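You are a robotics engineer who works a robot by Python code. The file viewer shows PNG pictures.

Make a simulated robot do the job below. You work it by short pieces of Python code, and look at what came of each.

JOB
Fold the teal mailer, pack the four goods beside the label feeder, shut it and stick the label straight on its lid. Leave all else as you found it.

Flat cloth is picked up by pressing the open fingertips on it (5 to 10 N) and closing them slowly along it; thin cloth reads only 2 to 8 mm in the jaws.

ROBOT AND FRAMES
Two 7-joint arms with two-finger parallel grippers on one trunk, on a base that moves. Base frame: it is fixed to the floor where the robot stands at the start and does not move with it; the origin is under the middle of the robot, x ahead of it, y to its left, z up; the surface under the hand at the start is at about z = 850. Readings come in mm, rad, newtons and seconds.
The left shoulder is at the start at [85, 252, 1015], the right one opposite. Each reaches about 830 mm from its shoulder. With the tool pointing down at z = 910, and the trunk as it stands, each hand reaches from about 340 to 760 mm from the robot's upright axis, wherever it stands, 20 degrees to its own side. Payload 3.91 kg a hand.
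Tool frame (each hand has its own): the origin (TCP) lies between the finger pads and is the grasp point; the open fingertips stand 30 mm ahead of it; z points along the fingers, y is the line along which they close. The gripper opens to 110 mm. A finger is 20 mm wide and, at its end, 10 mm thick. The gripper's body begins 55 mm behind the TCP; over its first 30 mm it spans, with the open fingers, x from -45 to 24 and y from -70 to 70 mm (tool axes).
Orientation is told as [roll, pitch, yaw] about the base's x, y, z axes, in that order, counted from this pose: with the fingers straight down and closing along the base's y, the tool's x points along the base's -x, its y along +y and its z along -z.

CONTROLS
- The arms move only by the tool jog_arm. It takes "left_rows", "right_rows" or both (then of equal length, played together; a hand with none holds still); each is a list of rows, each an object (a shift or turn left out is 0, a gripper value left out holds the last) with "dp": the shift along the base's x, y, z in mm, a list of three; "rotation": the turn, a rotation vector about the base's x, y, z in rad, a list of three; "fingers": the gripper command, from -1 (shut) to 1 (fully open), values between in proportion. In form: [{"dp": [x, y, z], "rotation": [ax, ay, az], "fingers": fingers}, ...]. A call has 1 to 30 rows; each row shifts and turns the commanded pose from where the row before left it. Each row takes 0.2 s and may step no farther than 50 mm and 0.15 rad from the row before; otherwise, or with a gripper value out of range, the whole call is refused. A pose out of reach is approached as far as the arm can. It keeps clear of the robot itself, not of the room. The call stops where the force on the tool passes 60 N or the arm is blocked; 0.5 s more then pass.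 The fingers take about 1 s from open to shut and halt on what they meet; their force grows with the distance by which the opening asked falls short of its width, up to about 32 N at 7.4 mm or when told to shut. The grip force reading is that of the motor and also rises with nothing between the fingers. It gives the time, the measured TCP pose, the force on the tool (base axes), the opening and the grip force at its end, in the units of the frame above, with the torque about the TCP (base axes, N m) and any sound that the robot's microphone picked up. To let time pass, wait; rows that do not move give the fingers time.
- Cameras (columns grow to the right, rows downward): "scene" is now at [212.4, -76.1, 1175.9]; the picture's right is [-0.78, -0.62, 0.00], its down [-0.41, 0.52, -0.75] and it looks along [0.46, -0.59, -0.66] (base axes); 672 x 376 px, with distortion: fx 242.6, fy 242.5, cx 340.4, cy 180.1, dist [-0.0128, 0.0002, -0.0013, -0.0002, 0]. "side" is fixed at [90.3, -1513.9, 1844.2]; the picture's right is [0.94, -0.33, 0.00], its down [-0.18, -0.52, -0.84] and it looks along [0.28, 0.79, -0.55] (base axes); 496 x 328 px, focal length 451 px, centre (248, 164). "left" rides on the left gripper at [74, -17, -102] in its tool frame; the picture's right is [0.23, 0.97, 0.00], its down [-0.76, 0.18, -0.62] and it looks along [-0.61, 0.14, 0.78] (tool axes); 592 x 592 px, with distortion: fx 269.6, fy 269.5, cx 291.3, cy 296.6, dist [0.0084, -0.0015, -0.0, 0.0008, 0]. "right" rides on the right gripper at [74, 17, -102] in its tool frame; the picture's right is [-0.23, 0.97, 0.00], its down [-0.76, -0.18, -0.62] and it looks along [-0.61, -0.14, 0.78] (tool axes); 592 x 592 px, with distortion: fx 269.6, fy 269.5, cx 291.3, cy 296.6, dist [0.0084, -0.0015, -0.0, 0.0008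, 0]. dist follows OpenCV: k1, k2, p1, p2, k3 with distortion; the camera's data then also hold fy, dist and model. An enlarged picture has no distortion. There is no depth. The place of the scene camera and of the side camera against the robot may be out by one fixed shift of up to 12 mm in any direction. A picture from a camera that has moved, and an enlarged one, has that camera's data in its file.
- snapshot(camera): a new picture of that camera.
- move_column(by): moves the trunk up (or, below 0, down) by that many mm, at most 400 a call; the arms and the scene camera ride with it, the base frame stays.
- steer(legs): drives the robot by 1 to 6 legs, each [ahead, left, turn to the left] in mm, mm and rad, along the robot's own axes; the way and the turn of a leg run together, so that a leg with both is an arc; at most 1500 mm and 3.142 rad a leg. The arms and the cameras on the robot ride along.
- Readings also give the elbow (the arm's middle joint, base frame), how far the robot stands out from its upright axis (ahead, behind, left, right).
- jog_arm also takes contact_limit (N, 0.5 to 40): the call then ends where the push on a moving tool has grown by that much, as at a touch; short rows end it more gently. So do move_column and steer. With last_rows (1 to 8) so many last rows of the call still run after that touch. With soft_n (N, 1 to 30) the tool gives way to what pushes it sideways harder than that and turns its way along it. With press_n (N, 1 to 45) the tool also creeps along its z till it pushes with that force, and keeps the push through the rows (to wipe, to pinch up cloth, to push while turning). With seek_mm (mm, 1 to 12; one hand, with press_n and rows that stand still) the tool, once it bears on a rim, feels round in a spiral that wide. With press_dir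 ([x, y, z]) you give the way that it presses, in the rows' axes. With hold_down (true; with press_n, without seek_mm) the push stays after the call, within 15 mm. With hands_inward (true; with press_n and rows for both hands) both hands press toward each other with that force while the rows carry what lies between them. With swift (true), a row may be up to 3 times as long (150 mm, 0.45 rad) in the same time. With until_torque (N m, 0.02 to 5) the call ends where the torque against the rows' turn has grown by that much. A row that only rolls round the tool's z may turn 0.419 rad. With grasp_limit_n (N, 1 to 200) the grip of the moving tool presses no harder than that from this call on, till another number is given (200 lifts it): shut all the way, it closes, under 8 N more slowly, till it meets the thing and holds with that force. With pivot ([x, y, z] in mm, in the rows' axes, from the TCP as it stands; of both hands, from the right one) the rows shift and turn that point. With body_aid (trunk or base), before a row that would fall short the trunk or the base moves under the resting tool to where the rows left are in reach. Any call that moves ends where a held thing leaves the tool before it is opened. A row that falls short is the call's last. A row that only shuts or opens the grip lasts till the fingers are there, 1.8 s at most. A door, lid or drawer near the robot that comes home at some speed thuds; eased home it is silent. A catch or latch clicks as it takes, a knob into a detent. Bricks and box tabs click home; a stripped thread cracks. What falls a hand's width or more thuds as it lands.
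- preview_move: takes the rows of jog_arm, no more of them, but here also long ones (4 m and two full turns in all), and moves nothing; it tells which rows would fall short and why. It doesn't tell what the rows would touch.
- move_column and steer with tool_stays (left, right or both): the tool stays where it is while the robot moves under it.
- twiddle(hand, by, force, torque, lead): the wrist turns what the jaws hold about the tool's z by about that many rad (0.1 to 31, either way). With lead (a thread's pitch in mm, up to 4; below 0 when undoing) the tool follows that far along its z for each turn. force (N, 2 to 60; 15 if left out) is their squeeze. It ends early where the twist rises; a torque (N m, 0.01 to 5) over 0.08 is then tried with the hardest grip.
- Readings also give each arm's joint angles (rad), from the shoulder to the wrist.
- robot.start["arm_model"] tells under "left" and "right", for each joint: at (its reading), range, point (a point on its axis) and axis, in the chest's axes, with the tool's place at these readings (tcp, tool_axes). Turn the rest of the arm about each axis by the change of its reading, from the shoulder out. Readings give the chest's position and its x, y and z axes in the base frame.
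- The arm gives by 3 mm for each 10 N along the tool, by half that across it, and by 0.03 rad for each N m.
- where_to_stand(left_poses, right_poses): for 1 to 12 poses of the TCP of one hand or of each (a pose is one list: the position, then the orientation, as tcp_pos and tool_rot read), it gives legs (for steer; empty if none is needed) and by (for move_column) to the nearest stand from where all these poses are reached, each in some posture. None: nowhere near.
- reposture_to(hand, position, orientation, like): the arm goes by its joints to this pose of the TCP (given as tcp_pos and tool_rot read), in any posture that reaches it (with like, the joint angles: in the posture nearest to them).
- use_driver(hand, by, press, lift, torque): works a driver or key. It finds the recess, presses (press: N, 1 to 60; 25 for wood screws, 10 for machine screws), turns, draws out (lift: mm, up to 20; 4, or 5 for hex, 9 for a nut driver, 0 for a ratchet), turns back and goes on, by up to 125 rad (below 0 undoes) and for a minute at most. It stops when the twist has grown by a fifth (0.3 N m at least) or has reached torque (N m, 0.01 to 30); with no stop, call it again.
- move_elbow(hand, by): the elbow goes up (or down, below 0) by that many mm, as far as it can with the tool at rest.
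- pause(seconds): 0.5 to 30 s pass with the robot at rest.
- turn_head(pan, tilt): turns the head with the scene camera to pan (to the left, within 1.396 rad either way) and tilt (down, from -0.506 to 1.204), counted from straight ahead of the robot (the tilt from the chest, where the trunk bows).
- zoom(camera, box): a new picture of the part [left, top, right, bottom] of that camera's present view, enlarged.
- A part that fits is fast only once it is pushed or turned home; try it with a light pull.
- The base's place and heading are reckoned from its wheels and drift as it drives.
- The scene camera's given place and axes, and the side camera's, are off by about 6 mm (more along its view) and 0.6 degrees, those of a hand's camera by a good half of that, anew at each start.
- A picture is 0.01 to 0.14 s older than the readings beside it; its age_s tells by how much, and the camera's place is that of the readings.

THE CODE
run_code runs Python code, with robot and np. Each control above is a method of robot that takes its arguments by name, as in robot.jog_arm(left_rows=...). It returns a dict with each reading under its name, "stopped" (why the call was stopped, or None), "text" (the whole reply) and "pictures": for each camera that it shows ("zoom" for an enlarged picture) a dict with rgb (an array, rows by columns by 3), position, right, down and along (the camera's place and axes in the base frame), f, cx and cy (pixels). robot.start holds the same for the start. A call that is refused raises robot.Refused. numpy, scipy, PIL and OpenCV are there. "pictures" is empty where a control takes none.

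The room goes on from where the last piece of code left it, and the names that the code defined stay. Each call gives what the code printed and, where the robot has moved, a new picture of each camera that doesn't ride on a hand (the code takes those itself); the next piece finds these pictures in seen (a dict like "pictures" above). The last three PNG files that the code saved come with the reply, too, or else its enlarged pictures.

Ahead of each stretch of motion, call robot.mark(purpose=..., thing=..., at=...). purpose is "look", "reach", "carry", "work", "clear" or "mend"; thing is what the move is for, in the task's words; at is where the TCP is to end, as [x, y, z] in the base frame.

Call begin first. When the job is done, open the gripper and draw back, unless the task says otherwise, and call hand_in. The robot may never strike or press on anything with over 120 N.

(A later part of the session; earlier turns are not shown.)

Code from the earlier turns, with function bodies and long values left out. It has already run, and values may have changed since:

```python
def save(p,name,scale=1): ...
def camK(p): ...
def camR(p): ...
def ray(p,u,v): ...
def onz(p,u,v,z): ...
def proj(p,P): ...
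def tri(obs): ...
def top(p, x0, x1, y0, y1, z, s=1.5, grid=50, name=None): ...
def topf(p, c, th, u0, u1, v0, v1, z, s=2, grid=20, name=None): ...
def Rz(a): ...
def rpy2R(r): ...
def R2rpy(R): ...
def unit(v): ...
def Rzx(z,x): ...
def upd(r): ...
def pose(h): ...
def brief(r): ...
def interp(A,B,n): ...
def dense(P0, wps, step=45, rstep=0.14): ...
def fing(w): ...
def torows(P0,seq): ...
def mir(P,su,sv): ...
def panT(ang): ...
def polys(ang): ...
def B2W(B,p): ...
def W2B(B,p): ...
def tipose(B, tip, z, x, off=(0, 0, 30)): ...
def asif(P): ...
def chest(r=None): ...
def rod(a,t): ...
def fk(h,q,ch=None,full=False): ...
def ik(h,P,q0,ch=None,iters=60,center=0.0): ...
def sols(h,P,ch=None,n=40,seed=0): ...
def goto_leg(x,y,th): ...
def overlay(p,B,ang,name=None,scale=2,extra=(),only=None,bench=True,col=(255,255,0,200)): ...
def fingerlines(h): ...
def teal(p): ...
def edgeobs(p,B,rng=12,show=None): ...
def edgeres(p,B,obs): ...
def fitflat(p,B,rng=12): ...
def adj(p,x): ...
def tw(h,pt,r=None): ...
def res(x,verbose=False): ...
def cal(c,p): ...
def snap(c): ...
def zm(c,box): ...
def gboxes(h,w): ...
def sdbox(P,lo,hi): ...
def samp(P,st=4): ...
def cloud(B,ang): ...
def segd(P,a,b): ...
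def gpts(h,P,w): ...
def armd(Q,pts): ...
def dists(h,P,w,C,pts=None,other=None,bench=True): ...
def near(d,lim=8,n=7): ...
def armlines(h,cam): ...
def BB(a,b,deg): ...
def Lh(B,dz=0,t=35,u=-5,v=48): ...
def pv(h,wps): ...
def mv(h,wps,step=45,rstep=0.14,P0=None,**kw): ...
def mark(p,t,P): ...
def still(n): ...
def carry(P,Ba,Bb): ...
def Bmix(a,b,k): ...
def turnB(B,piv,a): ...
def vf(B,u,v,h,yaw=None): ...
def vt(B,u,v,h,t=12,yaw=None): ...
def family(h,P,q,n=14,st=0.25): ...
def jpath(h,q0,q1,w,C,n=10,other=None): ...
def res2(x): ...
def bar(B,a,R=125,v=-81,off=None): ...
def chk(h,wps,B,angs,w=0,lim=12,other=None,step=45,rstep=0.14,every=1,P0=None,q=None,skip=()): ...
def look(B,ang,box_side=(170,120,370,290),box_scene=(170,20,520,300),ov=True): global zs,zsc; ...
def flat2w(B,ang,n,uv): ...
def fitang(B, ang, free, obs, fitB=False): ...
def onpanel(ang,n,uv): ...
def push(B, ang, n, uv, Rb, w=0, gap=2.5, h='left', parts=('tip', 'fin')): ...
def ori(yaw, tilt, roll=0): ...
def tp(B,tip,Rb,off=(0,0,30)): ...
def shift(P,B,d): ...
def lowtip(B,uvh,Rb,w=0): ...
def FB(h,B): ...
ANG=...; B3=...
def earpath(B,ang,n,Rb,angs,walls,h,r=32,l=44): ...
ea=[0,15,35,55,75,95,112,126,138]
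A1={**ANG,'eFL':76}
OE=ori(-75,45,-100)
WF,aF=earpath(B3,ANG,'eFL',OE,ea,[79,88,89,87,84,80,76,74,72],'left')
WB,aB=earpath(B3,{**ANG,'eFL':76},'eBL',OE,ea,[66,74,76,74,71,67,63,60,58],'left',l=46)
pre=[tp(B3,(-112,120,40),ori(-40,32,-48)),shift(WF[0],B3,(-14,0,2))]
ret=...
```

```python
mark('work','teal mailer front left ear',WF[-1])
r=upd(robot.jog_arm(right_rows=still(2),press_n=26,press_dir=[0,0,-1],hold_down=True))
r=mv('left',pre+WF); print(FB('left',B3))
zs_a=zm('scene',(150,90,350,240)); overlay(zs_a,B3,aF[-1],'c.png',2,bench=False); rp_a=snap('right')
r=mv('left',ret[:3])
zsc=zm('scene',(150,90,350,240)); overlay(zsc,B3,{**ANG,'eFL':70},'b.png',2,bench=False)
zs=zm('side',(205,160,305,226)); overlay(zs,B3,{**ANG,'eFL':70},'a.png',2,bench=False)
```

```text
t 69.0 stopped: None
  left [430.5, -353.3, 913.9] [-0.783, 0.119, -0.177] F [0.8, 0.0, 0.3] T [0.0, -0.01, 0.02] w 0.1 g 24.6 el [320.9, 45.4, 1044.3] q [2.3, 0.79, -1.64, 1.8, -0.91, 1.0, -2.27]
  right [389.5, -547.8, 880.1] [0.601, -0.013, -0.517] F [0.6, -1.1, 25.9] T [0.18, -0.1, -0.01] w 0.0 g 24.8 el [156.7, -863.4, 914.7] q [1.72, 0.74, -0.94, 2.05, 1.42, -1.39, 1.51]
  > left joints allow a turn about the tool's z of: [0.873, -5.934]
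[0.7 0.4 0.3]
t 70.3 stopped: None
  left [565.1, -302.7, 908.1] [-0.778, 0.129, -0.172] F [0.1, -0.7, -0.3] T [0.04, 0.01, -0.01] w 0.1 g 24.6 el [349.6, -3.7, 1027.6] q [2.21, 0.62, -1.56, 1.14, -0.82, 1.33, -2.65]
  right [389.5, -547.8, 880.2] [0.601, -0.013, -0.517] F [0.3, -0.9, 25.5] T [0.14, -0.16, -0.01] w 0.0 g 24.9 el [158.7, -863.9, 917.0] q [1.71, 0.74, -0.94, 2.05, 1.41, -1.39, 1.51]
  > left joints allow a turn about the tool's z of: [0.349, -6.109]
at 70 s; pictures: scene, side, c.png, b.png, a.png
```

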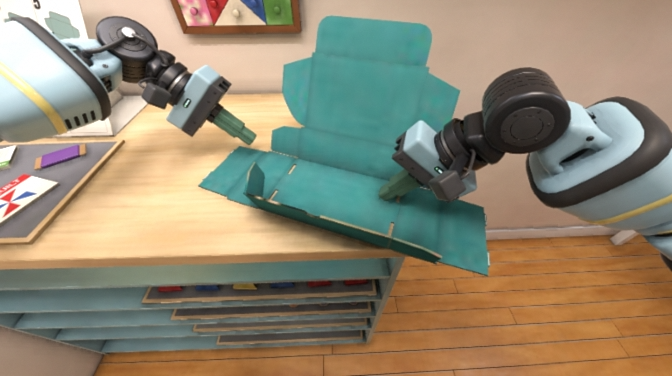

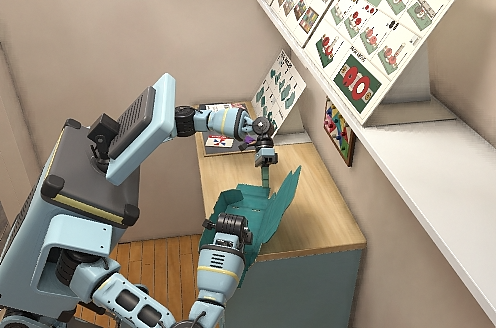

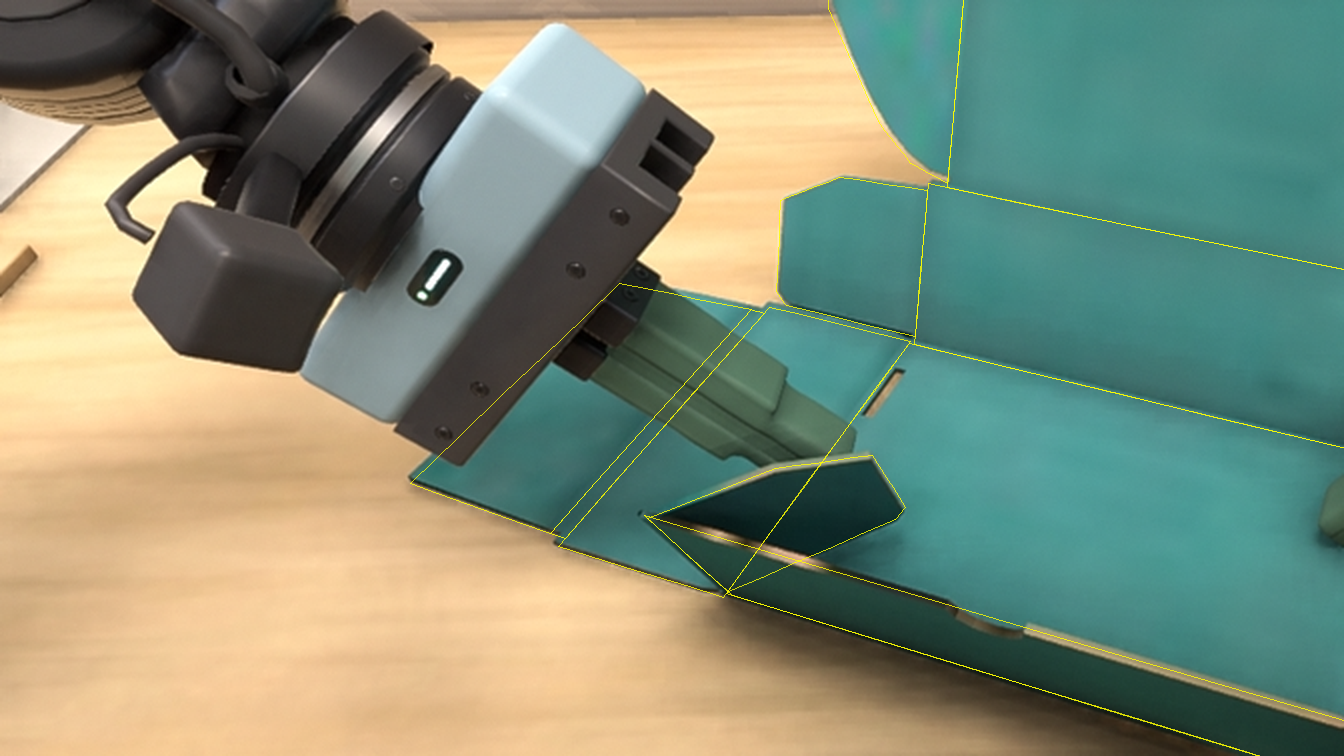

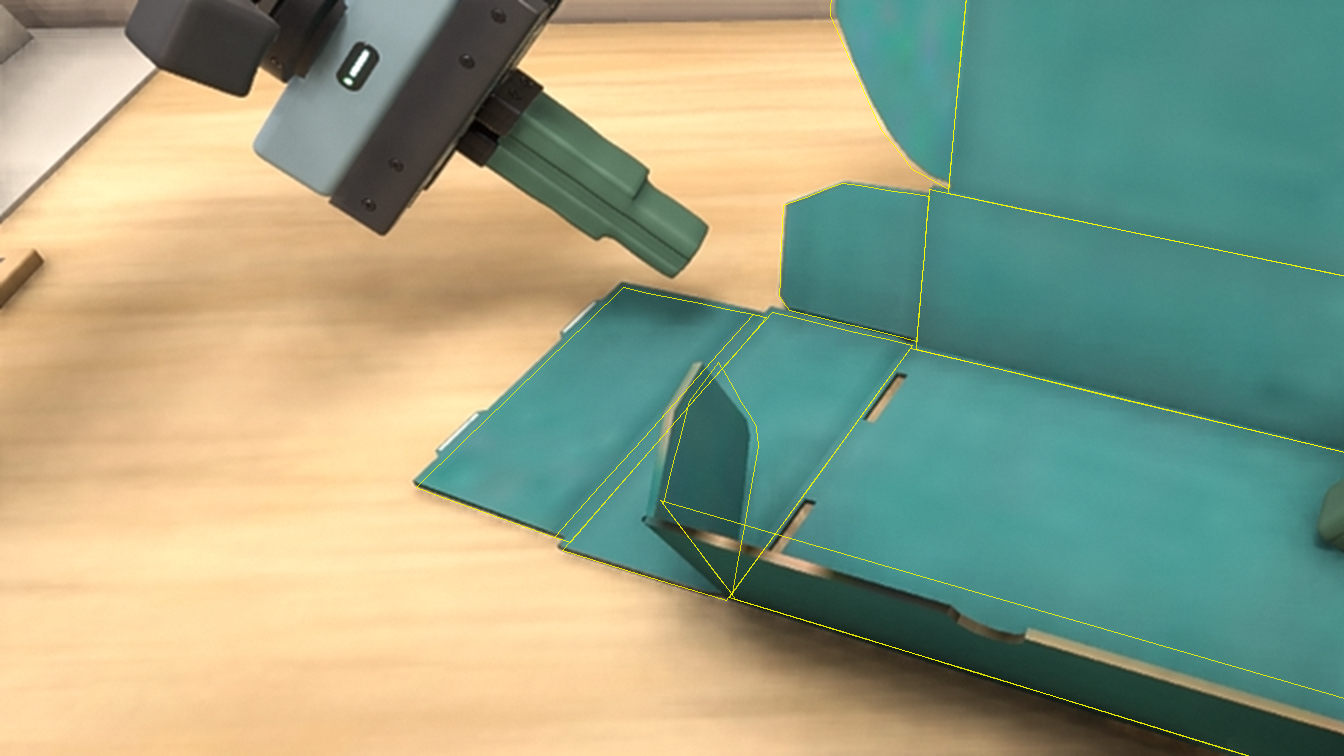

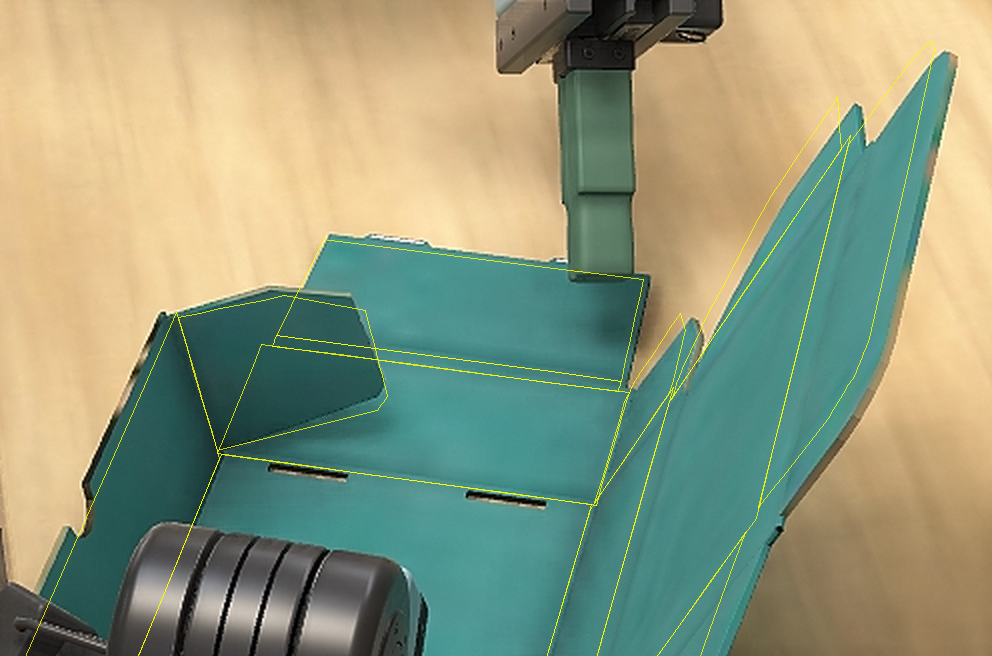

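```python
ANG.update(front=72,eFL=69)
mark('work','teal mailer back left ear',WB[-1])
r=mv('left',ret[3:]+WB); print(FB('left',B3))
zs_a=zm('scene',(150,90,350,240)); overlay(zs_a,B3,{**aB[-1],'front':72,'eFL':69},'c.png',2,bench=False)
r=upd(robot.pause(seconds=6)); print(FB('left',B3))
out=[shift(WB[5],B3,(-4,4,4)),tp(B3,(22,140,62),OE),tp(B3,(10,140,100),ori(-75,35,-92))]
_=chk('left',out,B3,[{**ANG,'eBL':95},{**ANG,'eBL':76},{**ANG,'eBL':76}],lim=14)
mark('clear','teal mailer back left ear',out[-1])
r=mv('left',out)
zsc=zm('scene',(150,90,350,240)); overlay(zsc,B3,{**ANG,'eBL':70},'b.png',2,bench=False)
zs=zm('side',(205,160,305,226)); overlay(zs,B3,{**ANG,'eBL':70},'a.png',2,bench=False)
```

```text
t 73.2 stopped: None
  left [494.1, -398.4, 912.2] [-0.779, 0.118, -0.163] F [0.6, 1.9, 0.0] T [-0.02, -0.02, 0.01] w 0.1 g 25.1 el [354.7, -17.4, 1039.9] q [2.26, 0.58, -1.62, 1.46, -0.88, 1.06, -2.37]
  right [389.5, -547.8, 880.1] [0.6, -0.013, -0.515] F [0.7, -0.9, 25.7] T [0.18, -0.17, -0.03] w 0.0 g 25.0 el [158.7, -863.9, 917.0] q [1.71, 0.74, -0.94, 2.05, 1.41, -1.39, 1.51]
  > left joints allow a turn about the tool's z of: [0.698, -5.934]
[-0.5  1.9  0. ]
[-0.1  0.5  1.3]
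1 [ 37. 115.  44.] q [2.3, 0.6, -1.6, 1.4, -0.8, 1.1, -2.5]  tip-/eBL:7 tip+/eBL:13
2 [ 22. 140.  62.] q [2.3, 0.7, -1.6, 1.4, -0.8, 1.2, -2.5]  
3 [ 16. 140.  81.] q [2.4, 0.7, -1.6, 1.4, -0.9, 1.3, -2.5]  
4 [ 10. 140. 100.] q [2.4, 0.7, -1.6, 1.4, -0.9, 1.3, -2.5]  
t 80.7 stopped: None
  left [502.1, -328.0, 976.4] [-0.607, 0.022, -0.261] F [0.3, -1.1, 0.3] T [-0.04, 0.02, -0.01] w 0.1 g 25.0 el [339.7, 5.1, 1086.3] q [2.42, 0.66, -1.61, 1.44, -0.92, 1.33, -2.46]
  right [389.4, -547.8, 880.1] [0.599, -0.012, -0.518] F [1.4, -0.5, 25.8] T [0.19, -0.11, -0.02] w 0.0 g 24.2 el [158.7, -863.9, 917.0] q [1.71, 0.74, -0.94, 2.05, 1.41, -1.39, 1.51]
  > left joints allow a turn about the tool's z of: [0.524, -5.934]
at 81 s; pictures: scene, side, c.png, b.png, a.png
```

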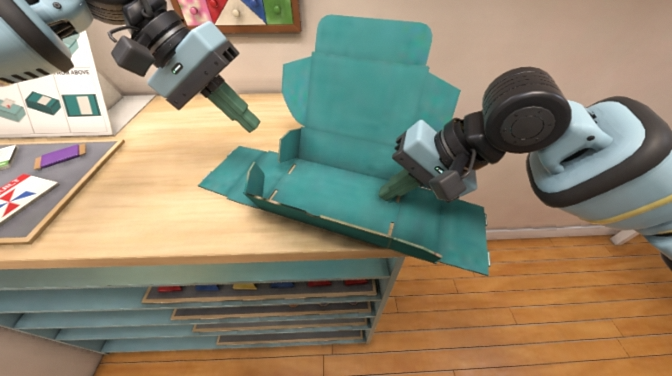

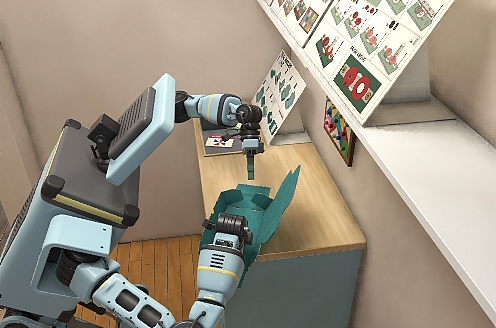

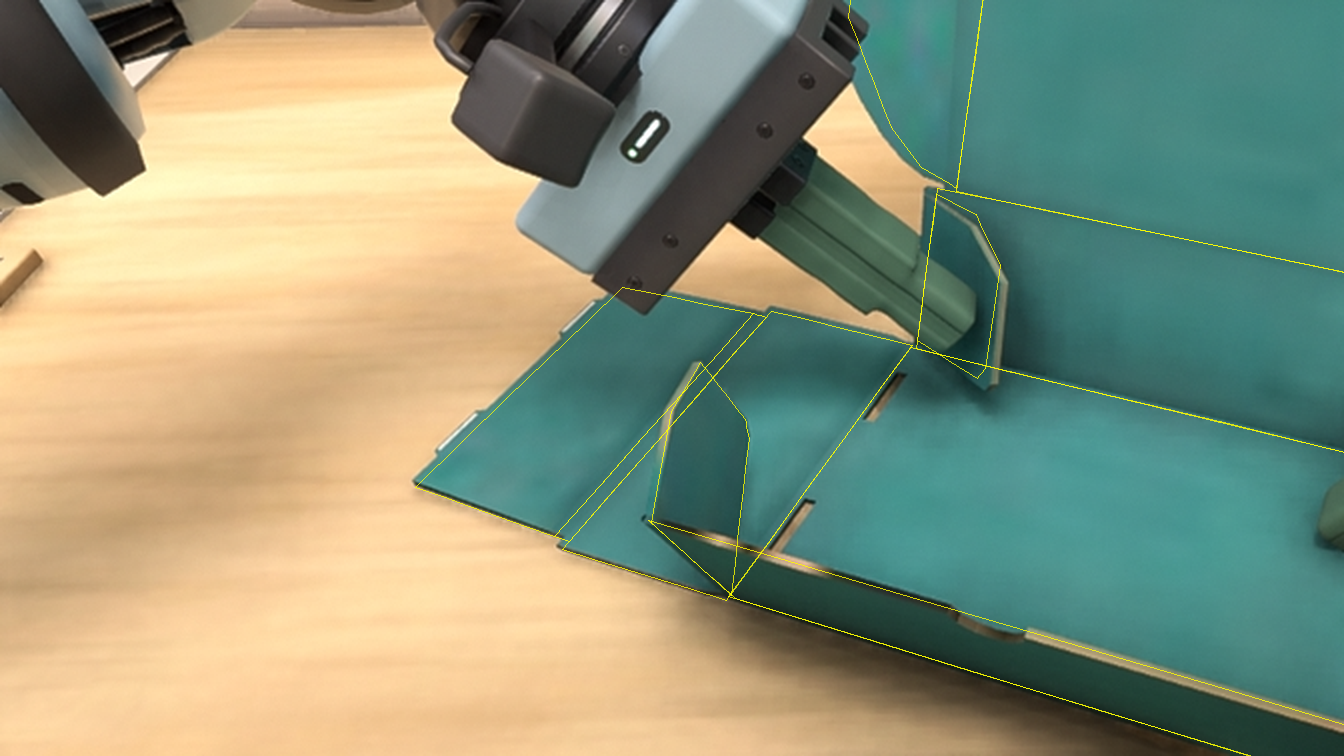

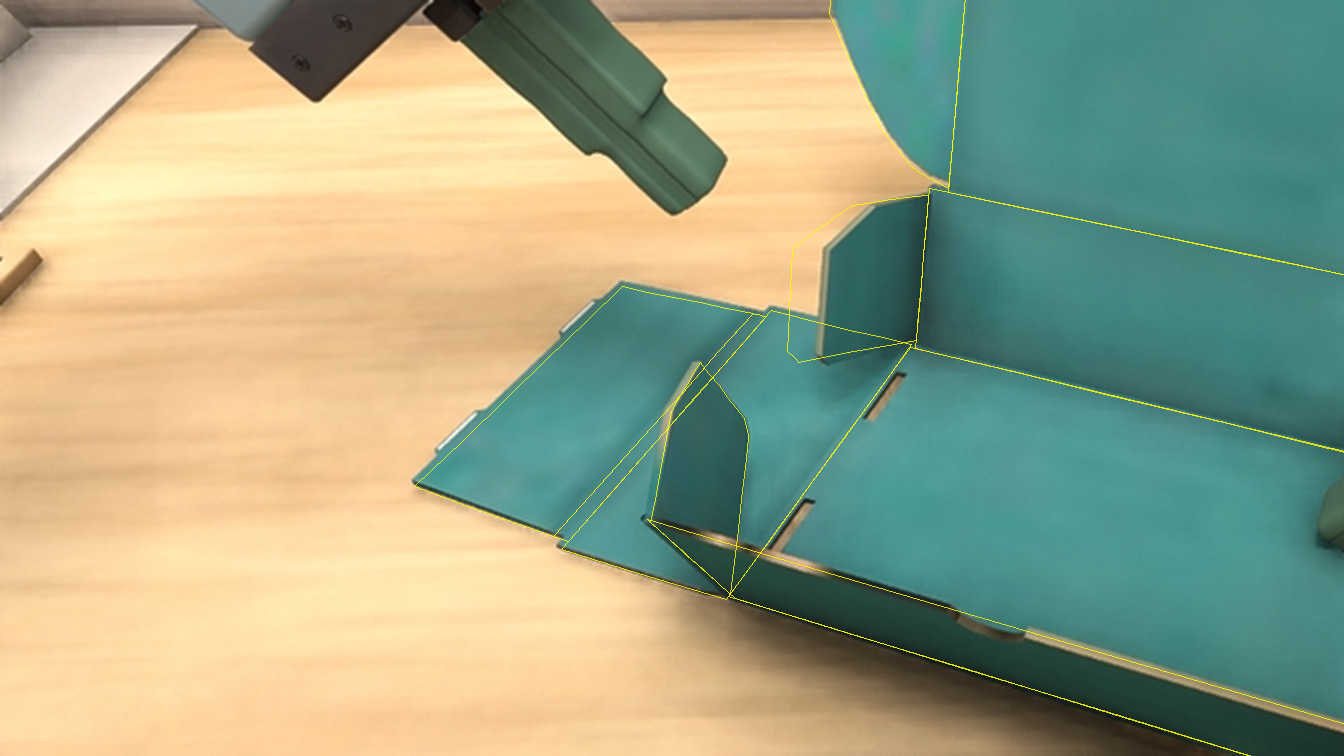

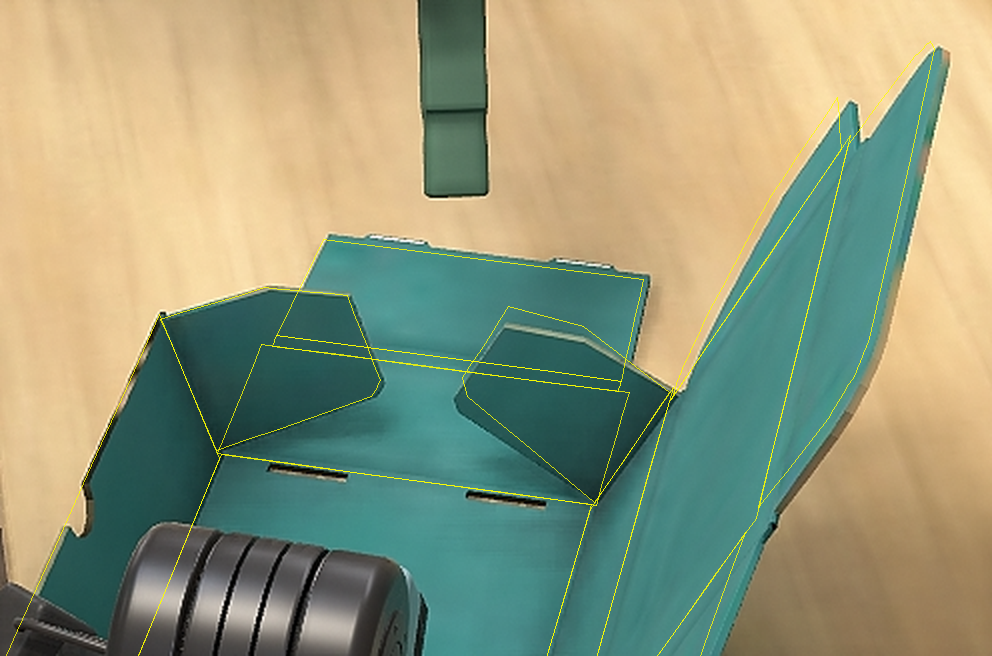

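```python
ANG=fitang(B3,{**ANG,'eBL':80},['eBL','eFL','front','back'],[(zsc,2,'eBL',(110.3,165.5),(828,251)),(zsc,2,'eBL',(73.6,165.5),(822,356)),(zsc,2,'eFL',(-110.3,165.5),(701,363)),(zsc,2,'front',(-127.8,103.6),(649,518)),(zsc,2,'back',(128.2,103.6),(931,187)),(zs,2,'eBL',(110.3,165.5),(503,329)),(zs,2,'eFL',(-110.3,165.5),(350,296))])
LH3=lowtip(B3,(0,38,0),ori(0,0,0),60)
lw=[tp(B3,(3,60,95),ori(-75,8,-76))+(60,),shift(LH3,B3,(0,0,40))+(60,),shift(LH3,B3,(0,0,4))+(60,14)]
print(pv('left',lw)); _=chk('left',lw,B3,ANG,other=('right',pose('right'),0),lim=14,every=2)
OB=ori(85,45,110); OFr=ori(100,45,125)
WBr,aBr=earpath(B3,ANG,'eBR',OB,ea,[66,74,76,74,71,67,63,60,58],'right',l=46)
A1={**ANG,'eBR':80}
WFr,aFr=earpath(B3,A1,'eFR',OFr,ea,[73,82,83,82,80,77,74,72,71],'right')
preB=[shift(pose('right'),B3,(-3,-15,22)),tp(B3,(35,-160,30),ori(88,40,100)),tp(B3,(62,-192,30),OB),tp(B3,(103,-188,24),OB),shift(WBr[0],B3,(7,0,-2))]
mid=[shift(WBr[5],B3,(-4,-4,2)),tp(B3,(20,-150,38),OB),tp(B3,(-55,-192,34),OFr),tp(B3,(-102,-188,26),OFr),shift(WFr[0],B3,(-8,0,0))]
print(pv('right',preB+WBr+mid+WFr))
_=chk('right',preB+WBr+mid+WFr,B3,[ANG]*5+aBr+[{**ANG,'eBR':92}]+[A1]*4+aFr,other=('left',LH3,60),lim=12)
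```

```text
{'back': 62.1, 'lid': 0, 'tuck': -2, 'front': 72.7, 'eFL': 68.7, 'eBL': 84.3} res 4.1
every row is in reach
2 [  7. 100.  97.] q [2.5, 0.5, -1.7, 1.5, -1.0, 1.4, -2.4]  
4 [ 3. 60. 95.] q [2.6, 0.3, -1.7, 1.5, -1.1, 1.5, -2.4]  
6 [ 0. 38. 40.] q [2.6, 0.2, -1.8, 1.5, -1.2, 1.5, -2.3]  
8 [ 0. 38. 16.] q [2.5, 0.2, -1.8, 1.5, -1.2, 1.4, -2.3]  
9 [ 0. 38.  4.] q [2.5, 0.2, -1.8, 1.5, -1.2, 1.4, -2.3]  tip+/base:4 tip-/base:4 tip+/bench:6 tip-/bench:6
right hand would fall short: row 18, 19, 20 (row 18: joint 4 at its end (1 is at the shoulder); short by 18.0 mm and 0.0 rad; another posture of the arm reaches the last pose; with body_aid the robot looks for a place from which the rows are in reach)
1 [ 24. -87.  25.] q [1.7, 0.8, -0.9, 2.1, 1.5, -1.4, 1.5]  
2 [  29. -124.   28.] q [1.7, 0.9, -0.8, 2.1, 1.5, -1.4, 1.6]  
3 [  35. -160.   30.] q [1.6, 1.0, -0.8, 2.2, 1.6, -1.3, 1.6]  
4 [  48. -176.   30.] q [1.5, 1.1, -0.7, 2.2, 1.6, -1.2, 1.6]  
5 [  62. -192.   30.] q [1.5, 1.2, -0.7, 2.1, 1.7, -1.1, 1.6]  
6 [ 103. -188.   24.] q [1.5, 1.1, -0.7, 2.0, 1.7, -1.2, 1.5]  
7 [ 105. -151.   23.] q [1.6, 1.0, -0.8, 2.0, 1.6, -1.2, 1.6]  fin-/eBR:6 tip-/eBR:6 fin+/eBR:7 tip+/eBR:7
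8 [  98. -151.   25.] q [1.6, 1.0, -0.7, 2.0, 1.6, -1.2, 1.6]  tip-/eBR:2 fin-/eBR:3 tip+/eBR:3 fin+/eBR:4
9 [  75. -151.   32.] q [1.6, 1.0, -0.7, 2.1, 1.6, -1.2, 1.7]  tip-/eBR:2 tip+/eBR:2 fin-/eBR:4 fin+/eBR:5
10 [  57. -150.   30.] q [1.5, 1.0, -0.7, 2.1, 1.6, -1.2, 1.8]  tip+/eBR:3 tip-/eBR:4 fin+/eBR:9 fin-/eBR:10
11 [  45. -141.   33.] q [1.6, 1.0, -0.8, 2.2, 1.5, -1.2, 1.8]  tip+/eBR:3 tip-/eBR:6 fin+/eBR:12
12 [  40. -127.   36.] q [1.6, 1.0, -0.8, 2.2, 1.5, -1.2, 1.9]  tip+/eBR:2 tip-/eBR:8
13 [  39. -111.   39.] q [1.6, 0.9, -0.8, 2.2, 1.5, -1.2, 1.9]  tip+/eBR:3 tip-/eBR:9
14 [ 35. -94.  43.] q [1.6, 0.9, -0.8, 2.2, 1.4, -1.2, 2.0]  tip+/eBR:2 tip-/eBR:8
15 [ 36. -82.  43.] q [1.7, 0.8, -0.8, 2.1, 1.4, -1.2, 2.0]  tip+/eBR:3 tip-/eBR:7
16 [ 42. -73.  41.] q [1.7, 0.8, -0.8, 2.1, 1.4, -1.2, 2.0]  tip+/eBR:3 tip-/eBR:7
17 [  35. -115.   41.] q [1.6, 0.9, -0.8, 2.2, 1.5, -1.2, 1.9]  tip+/eBR:4 tip-/eBR:10
18 [  20. -150.   38.] q [1.5, 1.1, -0.7, 2.3, 1.5, -1.2, 1.9]  
19 [ -18. -171.   36.] q [1.5, 1.2, -0.7, 2.3, 1.7, -1.1, 1.9]  
20 [ -55. -192.   34.] q [1.4, 1.3, -0.6, 2.4, 1.8, -1.1, 1.8]  
21 [ -78. -190.   30.] q [1.4, 1.3, -0.6, 2.5, 1.8, -1.1, 1.9] ERR2 
22 [-102. -188.   26.] q [1.2, 1.1, -0.4, 2.5, 1.7, -1.3, 2.0] ERR29 
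23 [-105. -151.   27.] q [1.2, 0.8, -0.4, 2.5, 1.6, -1.5, 2.1] ERR22 fin+/eFR:7 tip+/eFR:10
24 [ -97. -151.   27.] q [1.2, 0.7, -0.3, 2.5, 1.5, -1.6, 2.1] ERR14 fin+/eFR:2 tip+/eFR:2 fin-/eFR:9 tip-/eFR:9
25 [ -75. -150.   32.] q [1.2, 0.7, -0.3, 2.5, 1.5, -1.6, 2.1]  tip+/eFR:2 fin+/eFR:4 tip-/eFR:9 fin-/eFR:10
26 [ -59. -145.   33.] q [1.2, 0.7, -0.3, 2.4, 1.5, -1.6, 2.0]  tip+/eFR:2 fin+/eFR:6 tip-/eFR:10
27 [ -47. -135.   35.] q [1.3, 0.7, -0.3, 2.3, 1.5, -1.6, 2.0]  tip+/eFR:2 fin+/eFR:9 tip-/eFR:10
28 [ -32. -125.   33.] q [1.3, 0.7, -0.4, 2.3, 1.5, -1.6, 2.0]  tip+/eFR:2 tip-/eFR:10
29 [ -26. -111.   32.] q [1.3, 0.6, -0.4, 2.2, 1.5, -1.6, 2.0]  tip+/eFR:2 tip-/eFR:8
30 [-29. -98.  33.] q [1.3, 0.6, -0.4, 2.2, 1.4, -1.6, 2.0]  tip+/eFR:2 tip-/eFR:6
31 [-34. -87.  34.] q [1.4, 0.6, -0.5, 2.2, 1.4, -1.6, 2.0]  tip+/eFR:3 tip-/eFR:4
32 [-37. -75.  37.] q [1.4, 0.6, -0.5, 2.2, 1.4, -1.6, 2.1]  tip-/eFR:3 tip+/eFR:3
at 81 s; pictures: scene, side
```

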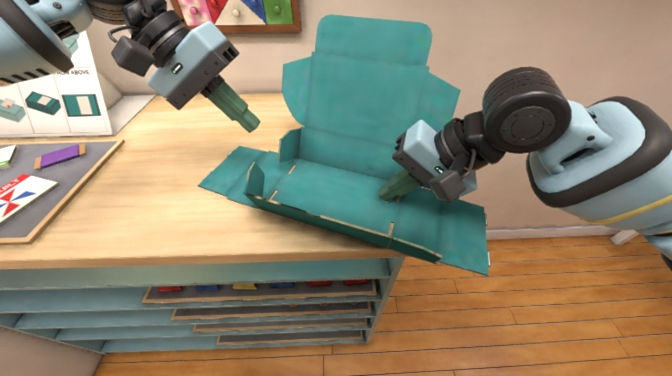

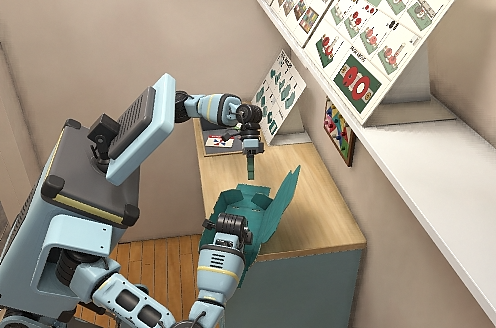

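```python
ANG.update(back=63,front=72.5,eFL=69,eBL=84)
mark('reach','teal mailer floor',LH3)
r=mv('left',lw)
r=brief(robot.jog_arm(left_rows=still(3),press_n=22,press_dir=[0,0,-1],hold_down=True))
mark('work','teal mailer back right ear',WBr[-1])
r=mv('right',preB+WBr); print(FB('right',B3))
zs_a=zm('scene',(330,120,530,280)); overlay(zs_a,B3,aBr[-1],'c.png',2,bench=False)
r=upd(robot.pause(seconds=8)); print(FB('right',B3))
OFr=ori(100,28,110); A1={**ANG,'eBR':85}
WFr,aFr=earpath(B3,A1,'eFR',OFr,ea,[73,82,83,82,80,77,74,72,71],'right')
mid=[shift(WBr[5],B3,(-4,-4,2)),tp(B3,(15,-150,38),ori(90,38,110)),tp(B3,(-55,-188,32),OFr),tp(B3,(-103,-184,26),OFr),shift(WFr[0],B3,(-8,0,0))]
print(pv('right',mid+WFr))
_=chk('right',mid+WFr,B3,[{**ANG,'eBR':92}]+[A1]*4+aFr,other=('left',pose('left'),60),lim=12)
overlay(snap('left'),B3,aBr[-1],'b.png',1.5,bench=False)
```

```text
t 83.0 stopped: None
  left [432.2, -426.5, 883.8] [-0.001, 0.004, -0.555] F [0.3, -0.5, -0.7] T [0.02, -0.01, 0.0] w 60.6 g 0.1 el [355.7, -127.5, 1114.3] q [2.52, 0.22, -1.84, 1.53, -1.22, 1.4, -2.29]
  right [389.4, -547.8, 880.1] [0.599, -0.012, -0.518] F [0.7, -1.0, 25.1] T [0.18, -0.16, -0.01] w 0.0 g 24.8 el [158.8, -862.5, 911.8] q [1.72, 0.74, -0.93, 2.05, 1.42, -1.4, 1.52]
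  > left joints allow a turn about the tool's z of: [0.698, -5.585]
t 83.7 stopped: None
  left [431.7, -427.0, 882.2] [-0.001, -0.001, -0.555] F [-0.7, 1.6, 21.1] T [0.19, -0.05, -0.03] w 60.5 g 0.1 el [356.1, -133.0, 1114.5] q [2.52, 0.22, -1.84, 1.54, -1.23, 1.4, -2.29]
  right [389.3, -547.7, 880.2] [0.601, -0.015, -0.517] F [4.0, -1.7, 24.2] T [0.16, -0.2, 0.0] w 0.0 g 24.8 el [158.8, -862.5, 911.8] q [1.72, 0.73, -0.93, 2.05, 1.42, -1.4, 1.52]
  > left joints allow a turn about the tool's z of: [0.698, -5.76]
t 87.9 stopped: None
  left [431.8, -427.1, 882.2] [-0.001, 0.001, -0.555] F [-2.4, 2.5, 21.4] T [0.17, -0.02, 0.0] w 60.5 g 0.1 el [356.1, -133.0, 1114.5] q [2.52, 0.22, -1.84, 1.53, -1.23, 1.4, -2.29]
  right [397.9, -559.8, 900.8] [0.738, 0.253, -0.887] F [-0.4, 0.0, 0.1] T [0.01, 0.02, 0.0] w 0.0 g 24.9 el [137.8, -879.7, 908.6] q [1.66, 0.81, -0.85, 2.09, 1.41, -1.25, 1.94]
  > right joints allow a turn about the tool's z of: [1.047, -4.887]
[-0.3 -0.2  0.1]
[-0.  -0.1  1.4]
right hand would fall short: row 4 (row 4: joint 4 at its end (1 is at the shoulder); short by 7.0 mm and 0.0 rad; another posture of the arm reaches the last pose; with body_aid the robot looks for a place from which the rows are in reach)
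1 [  35. -115.   41.] q [1.6, 0.9, -0.8, 2.2, 1.5, -1.2, 1.9]  tip+/eBR:4 tip-/eBR:10
2 [  25. -132.   40.] q [1.6, 1.0, -0.8, 2.2, 1.5, -1.3, 1.9]  
3 [  15. -150.   38.] q [1.7, 1.0, -0.8, 2.2, 1.6, -1.3, 1.8]  
4 [ -20. -169.   35.] q [1.7, 1.0, -0.8, 2.3, 1.7, -1.4, 1.8]  
5 [ -55. -188.   32.] q [1.7, 1.0, -0.8, 2.4, 1.7, -1.5, 1.9]  
6 [ -79. -186.   29.] q [1.7, 1.0, -0.8, 2.5, 1.7, -1.5, 1.9]  tip+/eFR:12
7 [-103. -184.   26.] q [1.6, 0.9, -0.6, 2.5, 1.7, -1.7, 2.0] ERR16 
8 [-103. -153.   26.] q [1.6, 0.8, -0.7, 2.5, 1.6, -1.7, 2.1]  fin+/eFR:7 tip+/eFR:9 fin-/eFR:12
9 [ -95. -153.   26.] q [1.6, 0.8, -0.7, 2.5, 1.6, -1.7, 2.1]  tip+/eFR:2 fin+/eFR:3 fin-/eFR:5 tip-/eFR:5
10 [ -74. -153.   30.] q [1.6, 0.8, -0.7, 2.4, 1.6, -1.7, 2.0]  tip+/eFR:2 fin+/eFR:5 tip-/eFR:7 fin-/eFR:7
11 [ -58. -148.   32.] q [1.6, 0.8, -0.7, 2.3, 1.6, -1.7, 2.0]  tip+/eFR:2 fin+/eFR:6 tip-/eFR:9 fin-/eFR:12
12 [ -47. -138.   34.] q [1.6, 0.8, -0.7, 2.3, 1.6, -1.7, 1.9]  tip+/eFR:2 fin+/eFR:7 tip-/eFR:10
13 [ -36. -125.   36.] q [1.7, 0.7, -0.7, 2.2, 1.6, -1.7, 1.9]  tip+/eFR:2 fin+/eFR:9 tip-/eFR:11
14 [ -23. -112.   36.] q [1.7, 0.7, -0.7, 2.2, 1.5, -1.7, 1.9]  tip+/eFR:2 fin+/eFR:11 tip-/eFR:11
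15 [-26. -99.  37.] q [1.7, 0.6, -0.8, 2.2, 1.5, -1.7, 1.9]  tip+/eFR:2 tip-/eFR:9
16 [-32. -89.  36.] q [1.7, 0.6, -0.8, 2.2, 1.5, -1.7, 1.9]  tip+/eFR:2 tip-/eFR:7
17 [-38. -81.  35.] q [1.7, 0.6, -0.8, 2.2, 1.5, -1.7, 2.0]  tip+/eFR:2 tip-/eFR:6
at 96 s; pictures: scene, side, c.png, b.png
```

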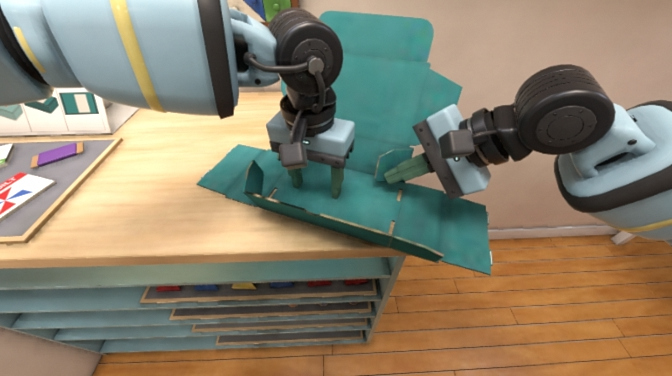

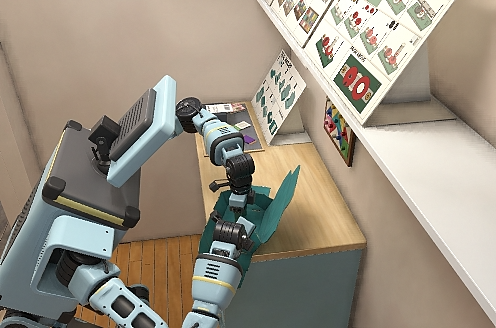

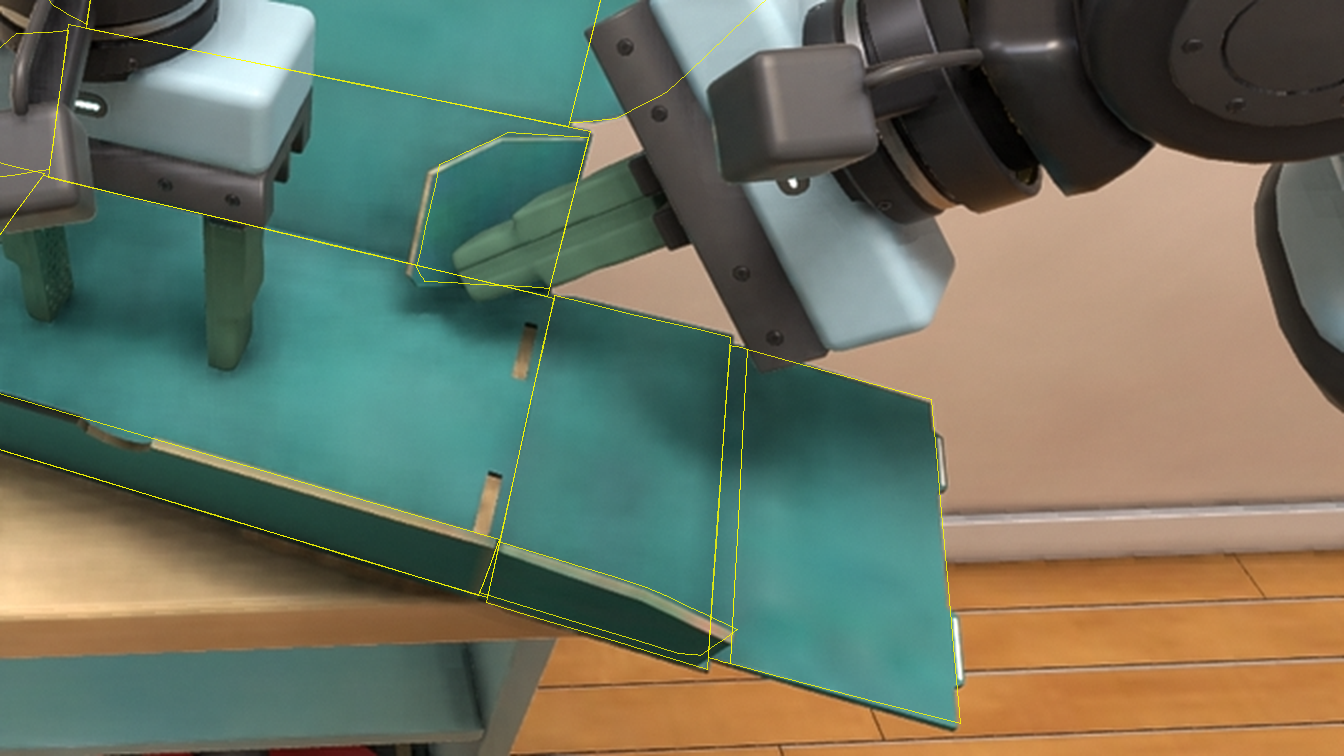

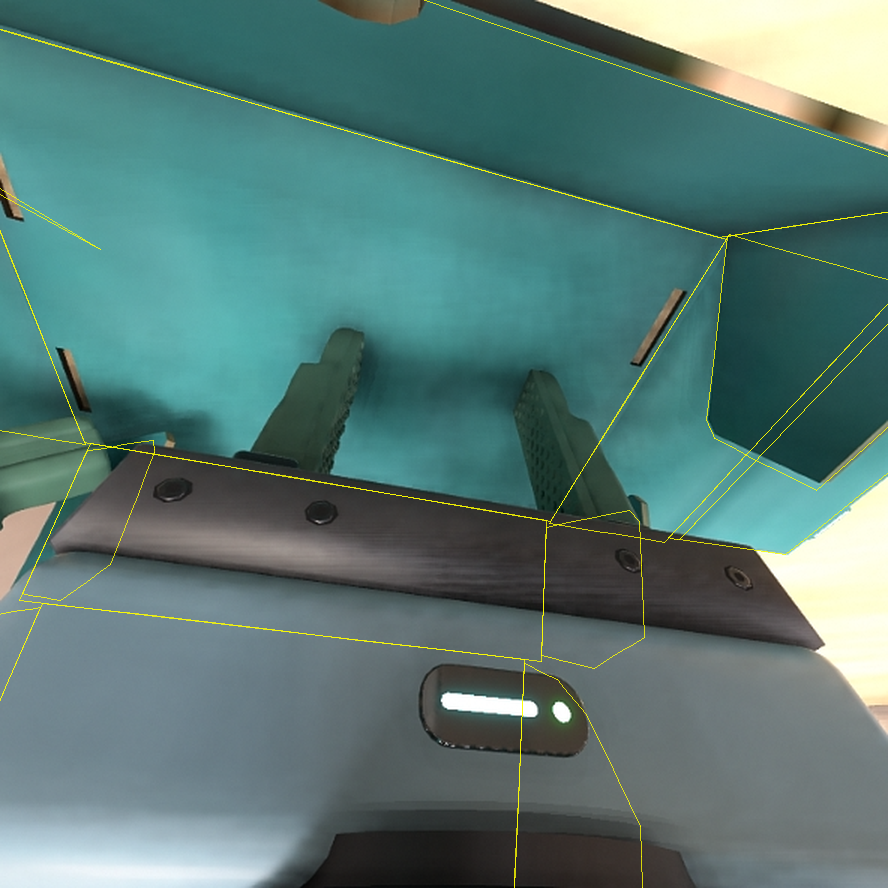

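```python
Op=ori(105,20,112); OFr=ori(103,25,112)
WFr,aFr=earpath(B3,A1,'eFR',OFr,ea,[73,82,83,82,80,77,74,72,71],'right')
mid=[shift(WBr[5],B3,(-4,-4,2)),tp(B3,(15,-150,38),ori(90,36,110)),tp(B3,(-52,-186,40),Op),tp(B3,(-102,-183,36),Op),shift(WFr[0],B3,(-8,0,0))]
t_=pv('right',mid+WFr); print(t_)
if t_.startswith('every'):
    mark('work','teal mailer front right ear',WFr[-1])
    r=mv('right',mid+WFr); print(FB('right',B3))
    zs_a=zm('scene',(330,120,530,280)); overlay(zs_a,B3,aFr[-1],'c.png',2,bench=False)
    r=upd(robot.pause(seconds=8)); print(FB('right',B3))
```

```text
every row is in reach
t 100.0 stopped: None
  left [431.9, -427.3, 882.2] [0.001, 0.001, -0.555] F [-3.0, 2.6, 21.5] T [0.2, 0.02, 0.02] w 60.5 g 0.1 el [356.1, -133.0, 1114.5] q [2.52, 0.22, -1.84, 1.53, -1.23, 1.4, -2.29]
  right [333.1, -520.9, 916.3] [0.402, 0.16, -0.679] F [0.1, -2.2, 0.6] T [0.0, 0.0, 0.01] w 0.0 g 25.4 el [190.0, -844.3, 943.3] q [1.87, 0.64, -0.96, 2.13, 1.58, -1.63, 1.95]
  > right joints allow a turn about the tool's z of: [1.047, -4.887]
[ 1.2 -1.8  0.6]
[-0.2 -0.   1. ]
at 108 s; pictures: scene, side, c.png
```

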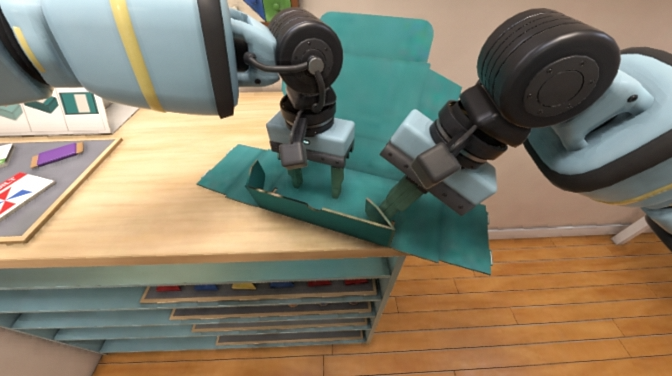

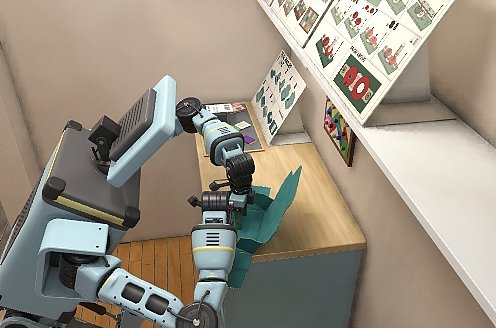

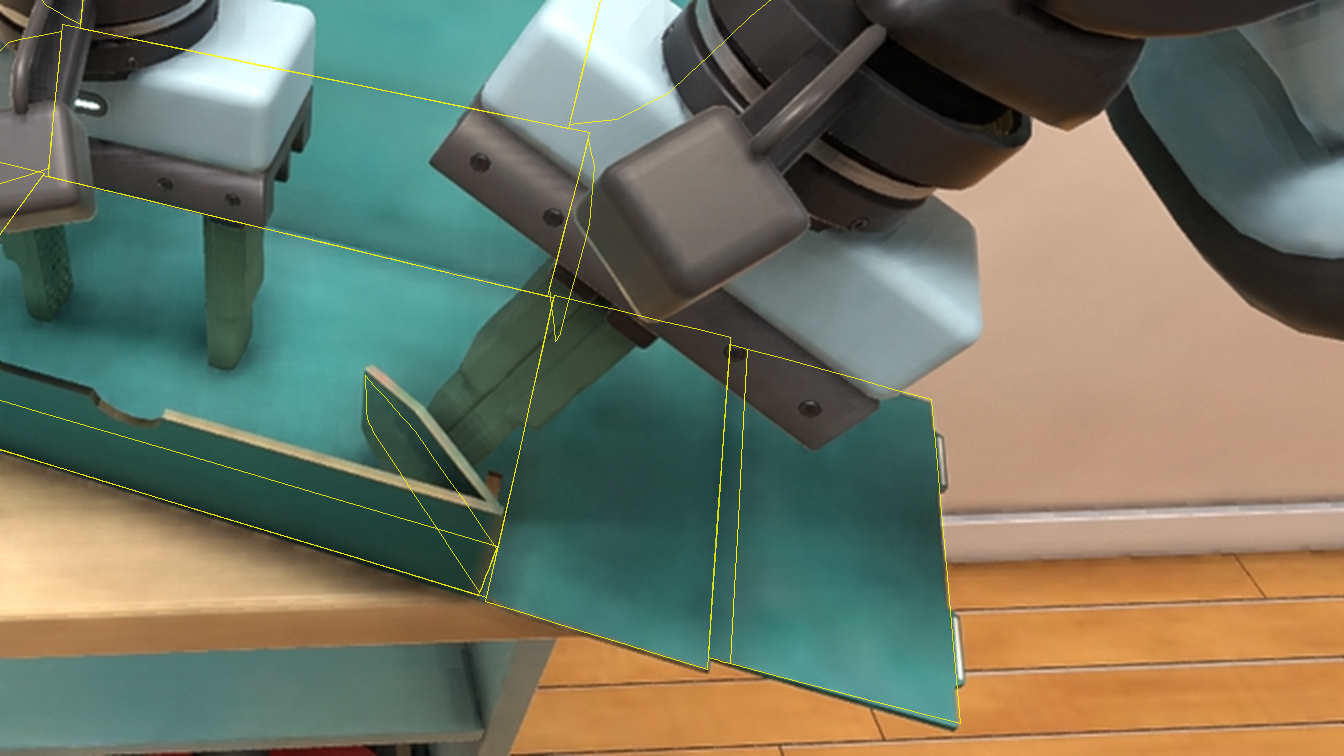

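```python
A2={**ANG,'eBR':83,'eFR':85,'front':76}
OS=ori(90,45,90)
sa=[0,8,18,30,42,54,66,78,88]
SW=[push(B3,{**A2,'sideR':a_},'inR',(0,-226),OS,h='right') for a_ in sa]
out=[shift(WFr[5],B3,(3,-5,2)),tp(B3,(-12,-165,40),ori(97,32,102)),tp(B3,(0,-262,22),OS),tp(B3,(0,-262,-26),OS),shift(SW[0],B3,(0,-2,-3))]
print([W2B(B3,P[0]+P[1]@[0,0,30]).round(0).tolist() for P in SW])
print(pv('right',out+SW))
_=chk('right',out+SW,B3,[{**A2,'eFR':92}]+[A2]*4+[{**A2,'sideR':a_} for a_ in sa],other=('left',pose('left'),60),lim=12)
```

```text
[[0.0, -232.0, -21.0], [0.0, -233.0, -1.0], [0.0, -229.0, 23.0], [0.0, -219.0, 48.0], [0.0, -204.0, 71.0], [-0.0, -185.0, 89.0], [0.0, -163.0, 102.0], [0.0, -140.0, 111.0], [0.0, -119.0, 114.0]]
every row is in reach
1 [ -21. -117.   38.] q [1.8, 0.7, -0.9, 2.1, 1.6, -1.6, 1.9]  tip+/eFR:5
2 [ -16. -141.   39.] q [1.8, 0.9, -0.8, 2.2, 1.6, -1.6, 1.8]  
3 [ -12. -165.   40.] q [1.7, 1.0, -0.8, 2.2, 1.7, -1.5, 1.7]  
4 [  -8. -197.   34.] q [1.6, 1.2, -0.7, 2.3, 1.7, -1.3, 1.5]  
5 [  -4. -230.   28.] q [1.4, 1.4, -0.6, 2.3, 1.8, -1.1, 1.3]  
6 [   0. -262.   22.] q [1.2, 1.6, -0.6, 2.3, 2.0, -0.9, 1.0]  
7 [   0. -262.   -2.] q [1.2, 1.6, -0.6, 2.3, 2.0, -0.8, 0.9]  
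8 [   0. -262.  -26.] q [1.1, 1.6, -0.7, 2.3, 2.0, -0.8, 0.9]  
9 [   0. -234.  -24.] q [1.2, 1.5, -0.6, 2.3, 1.8, -0.9, 1.1]  tip+/inR:6 fin+/inR:7
10 [   0. -232.  -21.] q [1.2, 1.4, -0.6, 2.3, 1.8, -0.9, 1.1]  tip+/inR:2 fin+/inR:8
11 [   0. -233.   -1.] q [1.2, 1.5, -0.6, 2.3, 1.8, -0.9, 1.1]  tip+/inR:2 fin+/inR:10
12 [   0. -229.   23.] q [1.3, 1.4, -0.6, 2.3, 1.9, -1.0, 1.2]  tip+/inR:2 tip-/inR:12
13 [   0. -219.   48.] q [1.4, 1.3, -0.5, 2.3, 1.8, -1.1, 1.3]  tip+/inR:2
14 [   0. -204.   71.] q [1.5, 1.2, -0.5, 2.3, 1.8, -1.2, 1.4]  tip+/inR:2 tip-/inR:12
15 [  -0. -185.   89.] q [1.6, 1.1, -0.6, 2.3, 1.8, -1.3, 1.4]  tip+/inR:2 tip-/inR:12
16 [   0. -163.  102.] q [1.7, 1.0, -0.6, 2.3, 1.7, -1.3, 1.5]  tip+/inR:2 tip-/inR:11
17 [   0. -140.  111.] q [1.7, 1.0, -0.6, 2.2, 1.7, -1.4, 1.6]  tip+/inR:2 tip-/inR:10
18 [   0. -119.  114.] q [1.8, 0.9, -0.7, 2.2, 1.7, -1.4, 1.6]  tip+/inR:2 tip-/inR:9
at 108 s; pictures: scene, side
```

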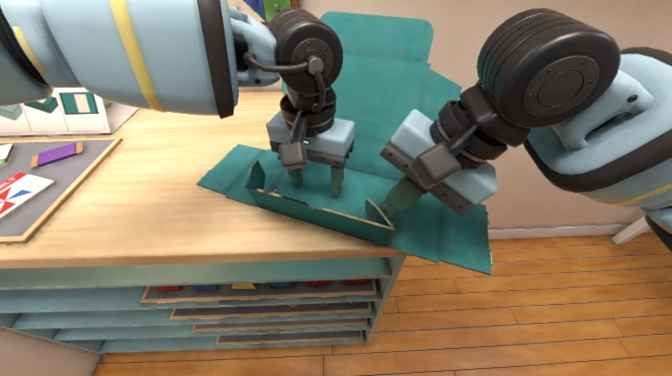

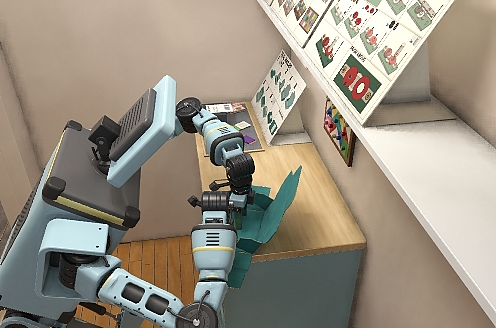

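```python
mark('reach','teal mailer right side wall',SW[0])
r=mv('right',out)
zs_a=zm('scene',(330,120,530,280)); overlay(zs_a,B3,A2,'c.png',2,bench=False)
```

```text
t 110.2 stopped: None
  left [432.0, -427.4, 882.2] [-0.001, 0.001, -0.555] F [-1.5, 2.1, 21.3] T [0.15, 0.0, -0.04] w 60.5 g 0.1 el [353.5, -130.7, 1116.5] q [2.51, 0.22, -1.84, 1.53, -1.23, 1.4, -2.29]
  right [277.1, -672.8, 848.7] [0.789, 0.004, -0.557] F [-0.3, 0.6, 0.3] T [0.02, 0.01, 0.02] w 0.0 g 25.3 el [-56.1, -950.7, 982.5] q [1.2, 1.46, -0.66, 2.33, 1.79, -0.86, 1.09]
  > right joints allow a turn about the tool's z of: [1.92, -4.014]
at 110 s; pictures: scene, side, c.png
```

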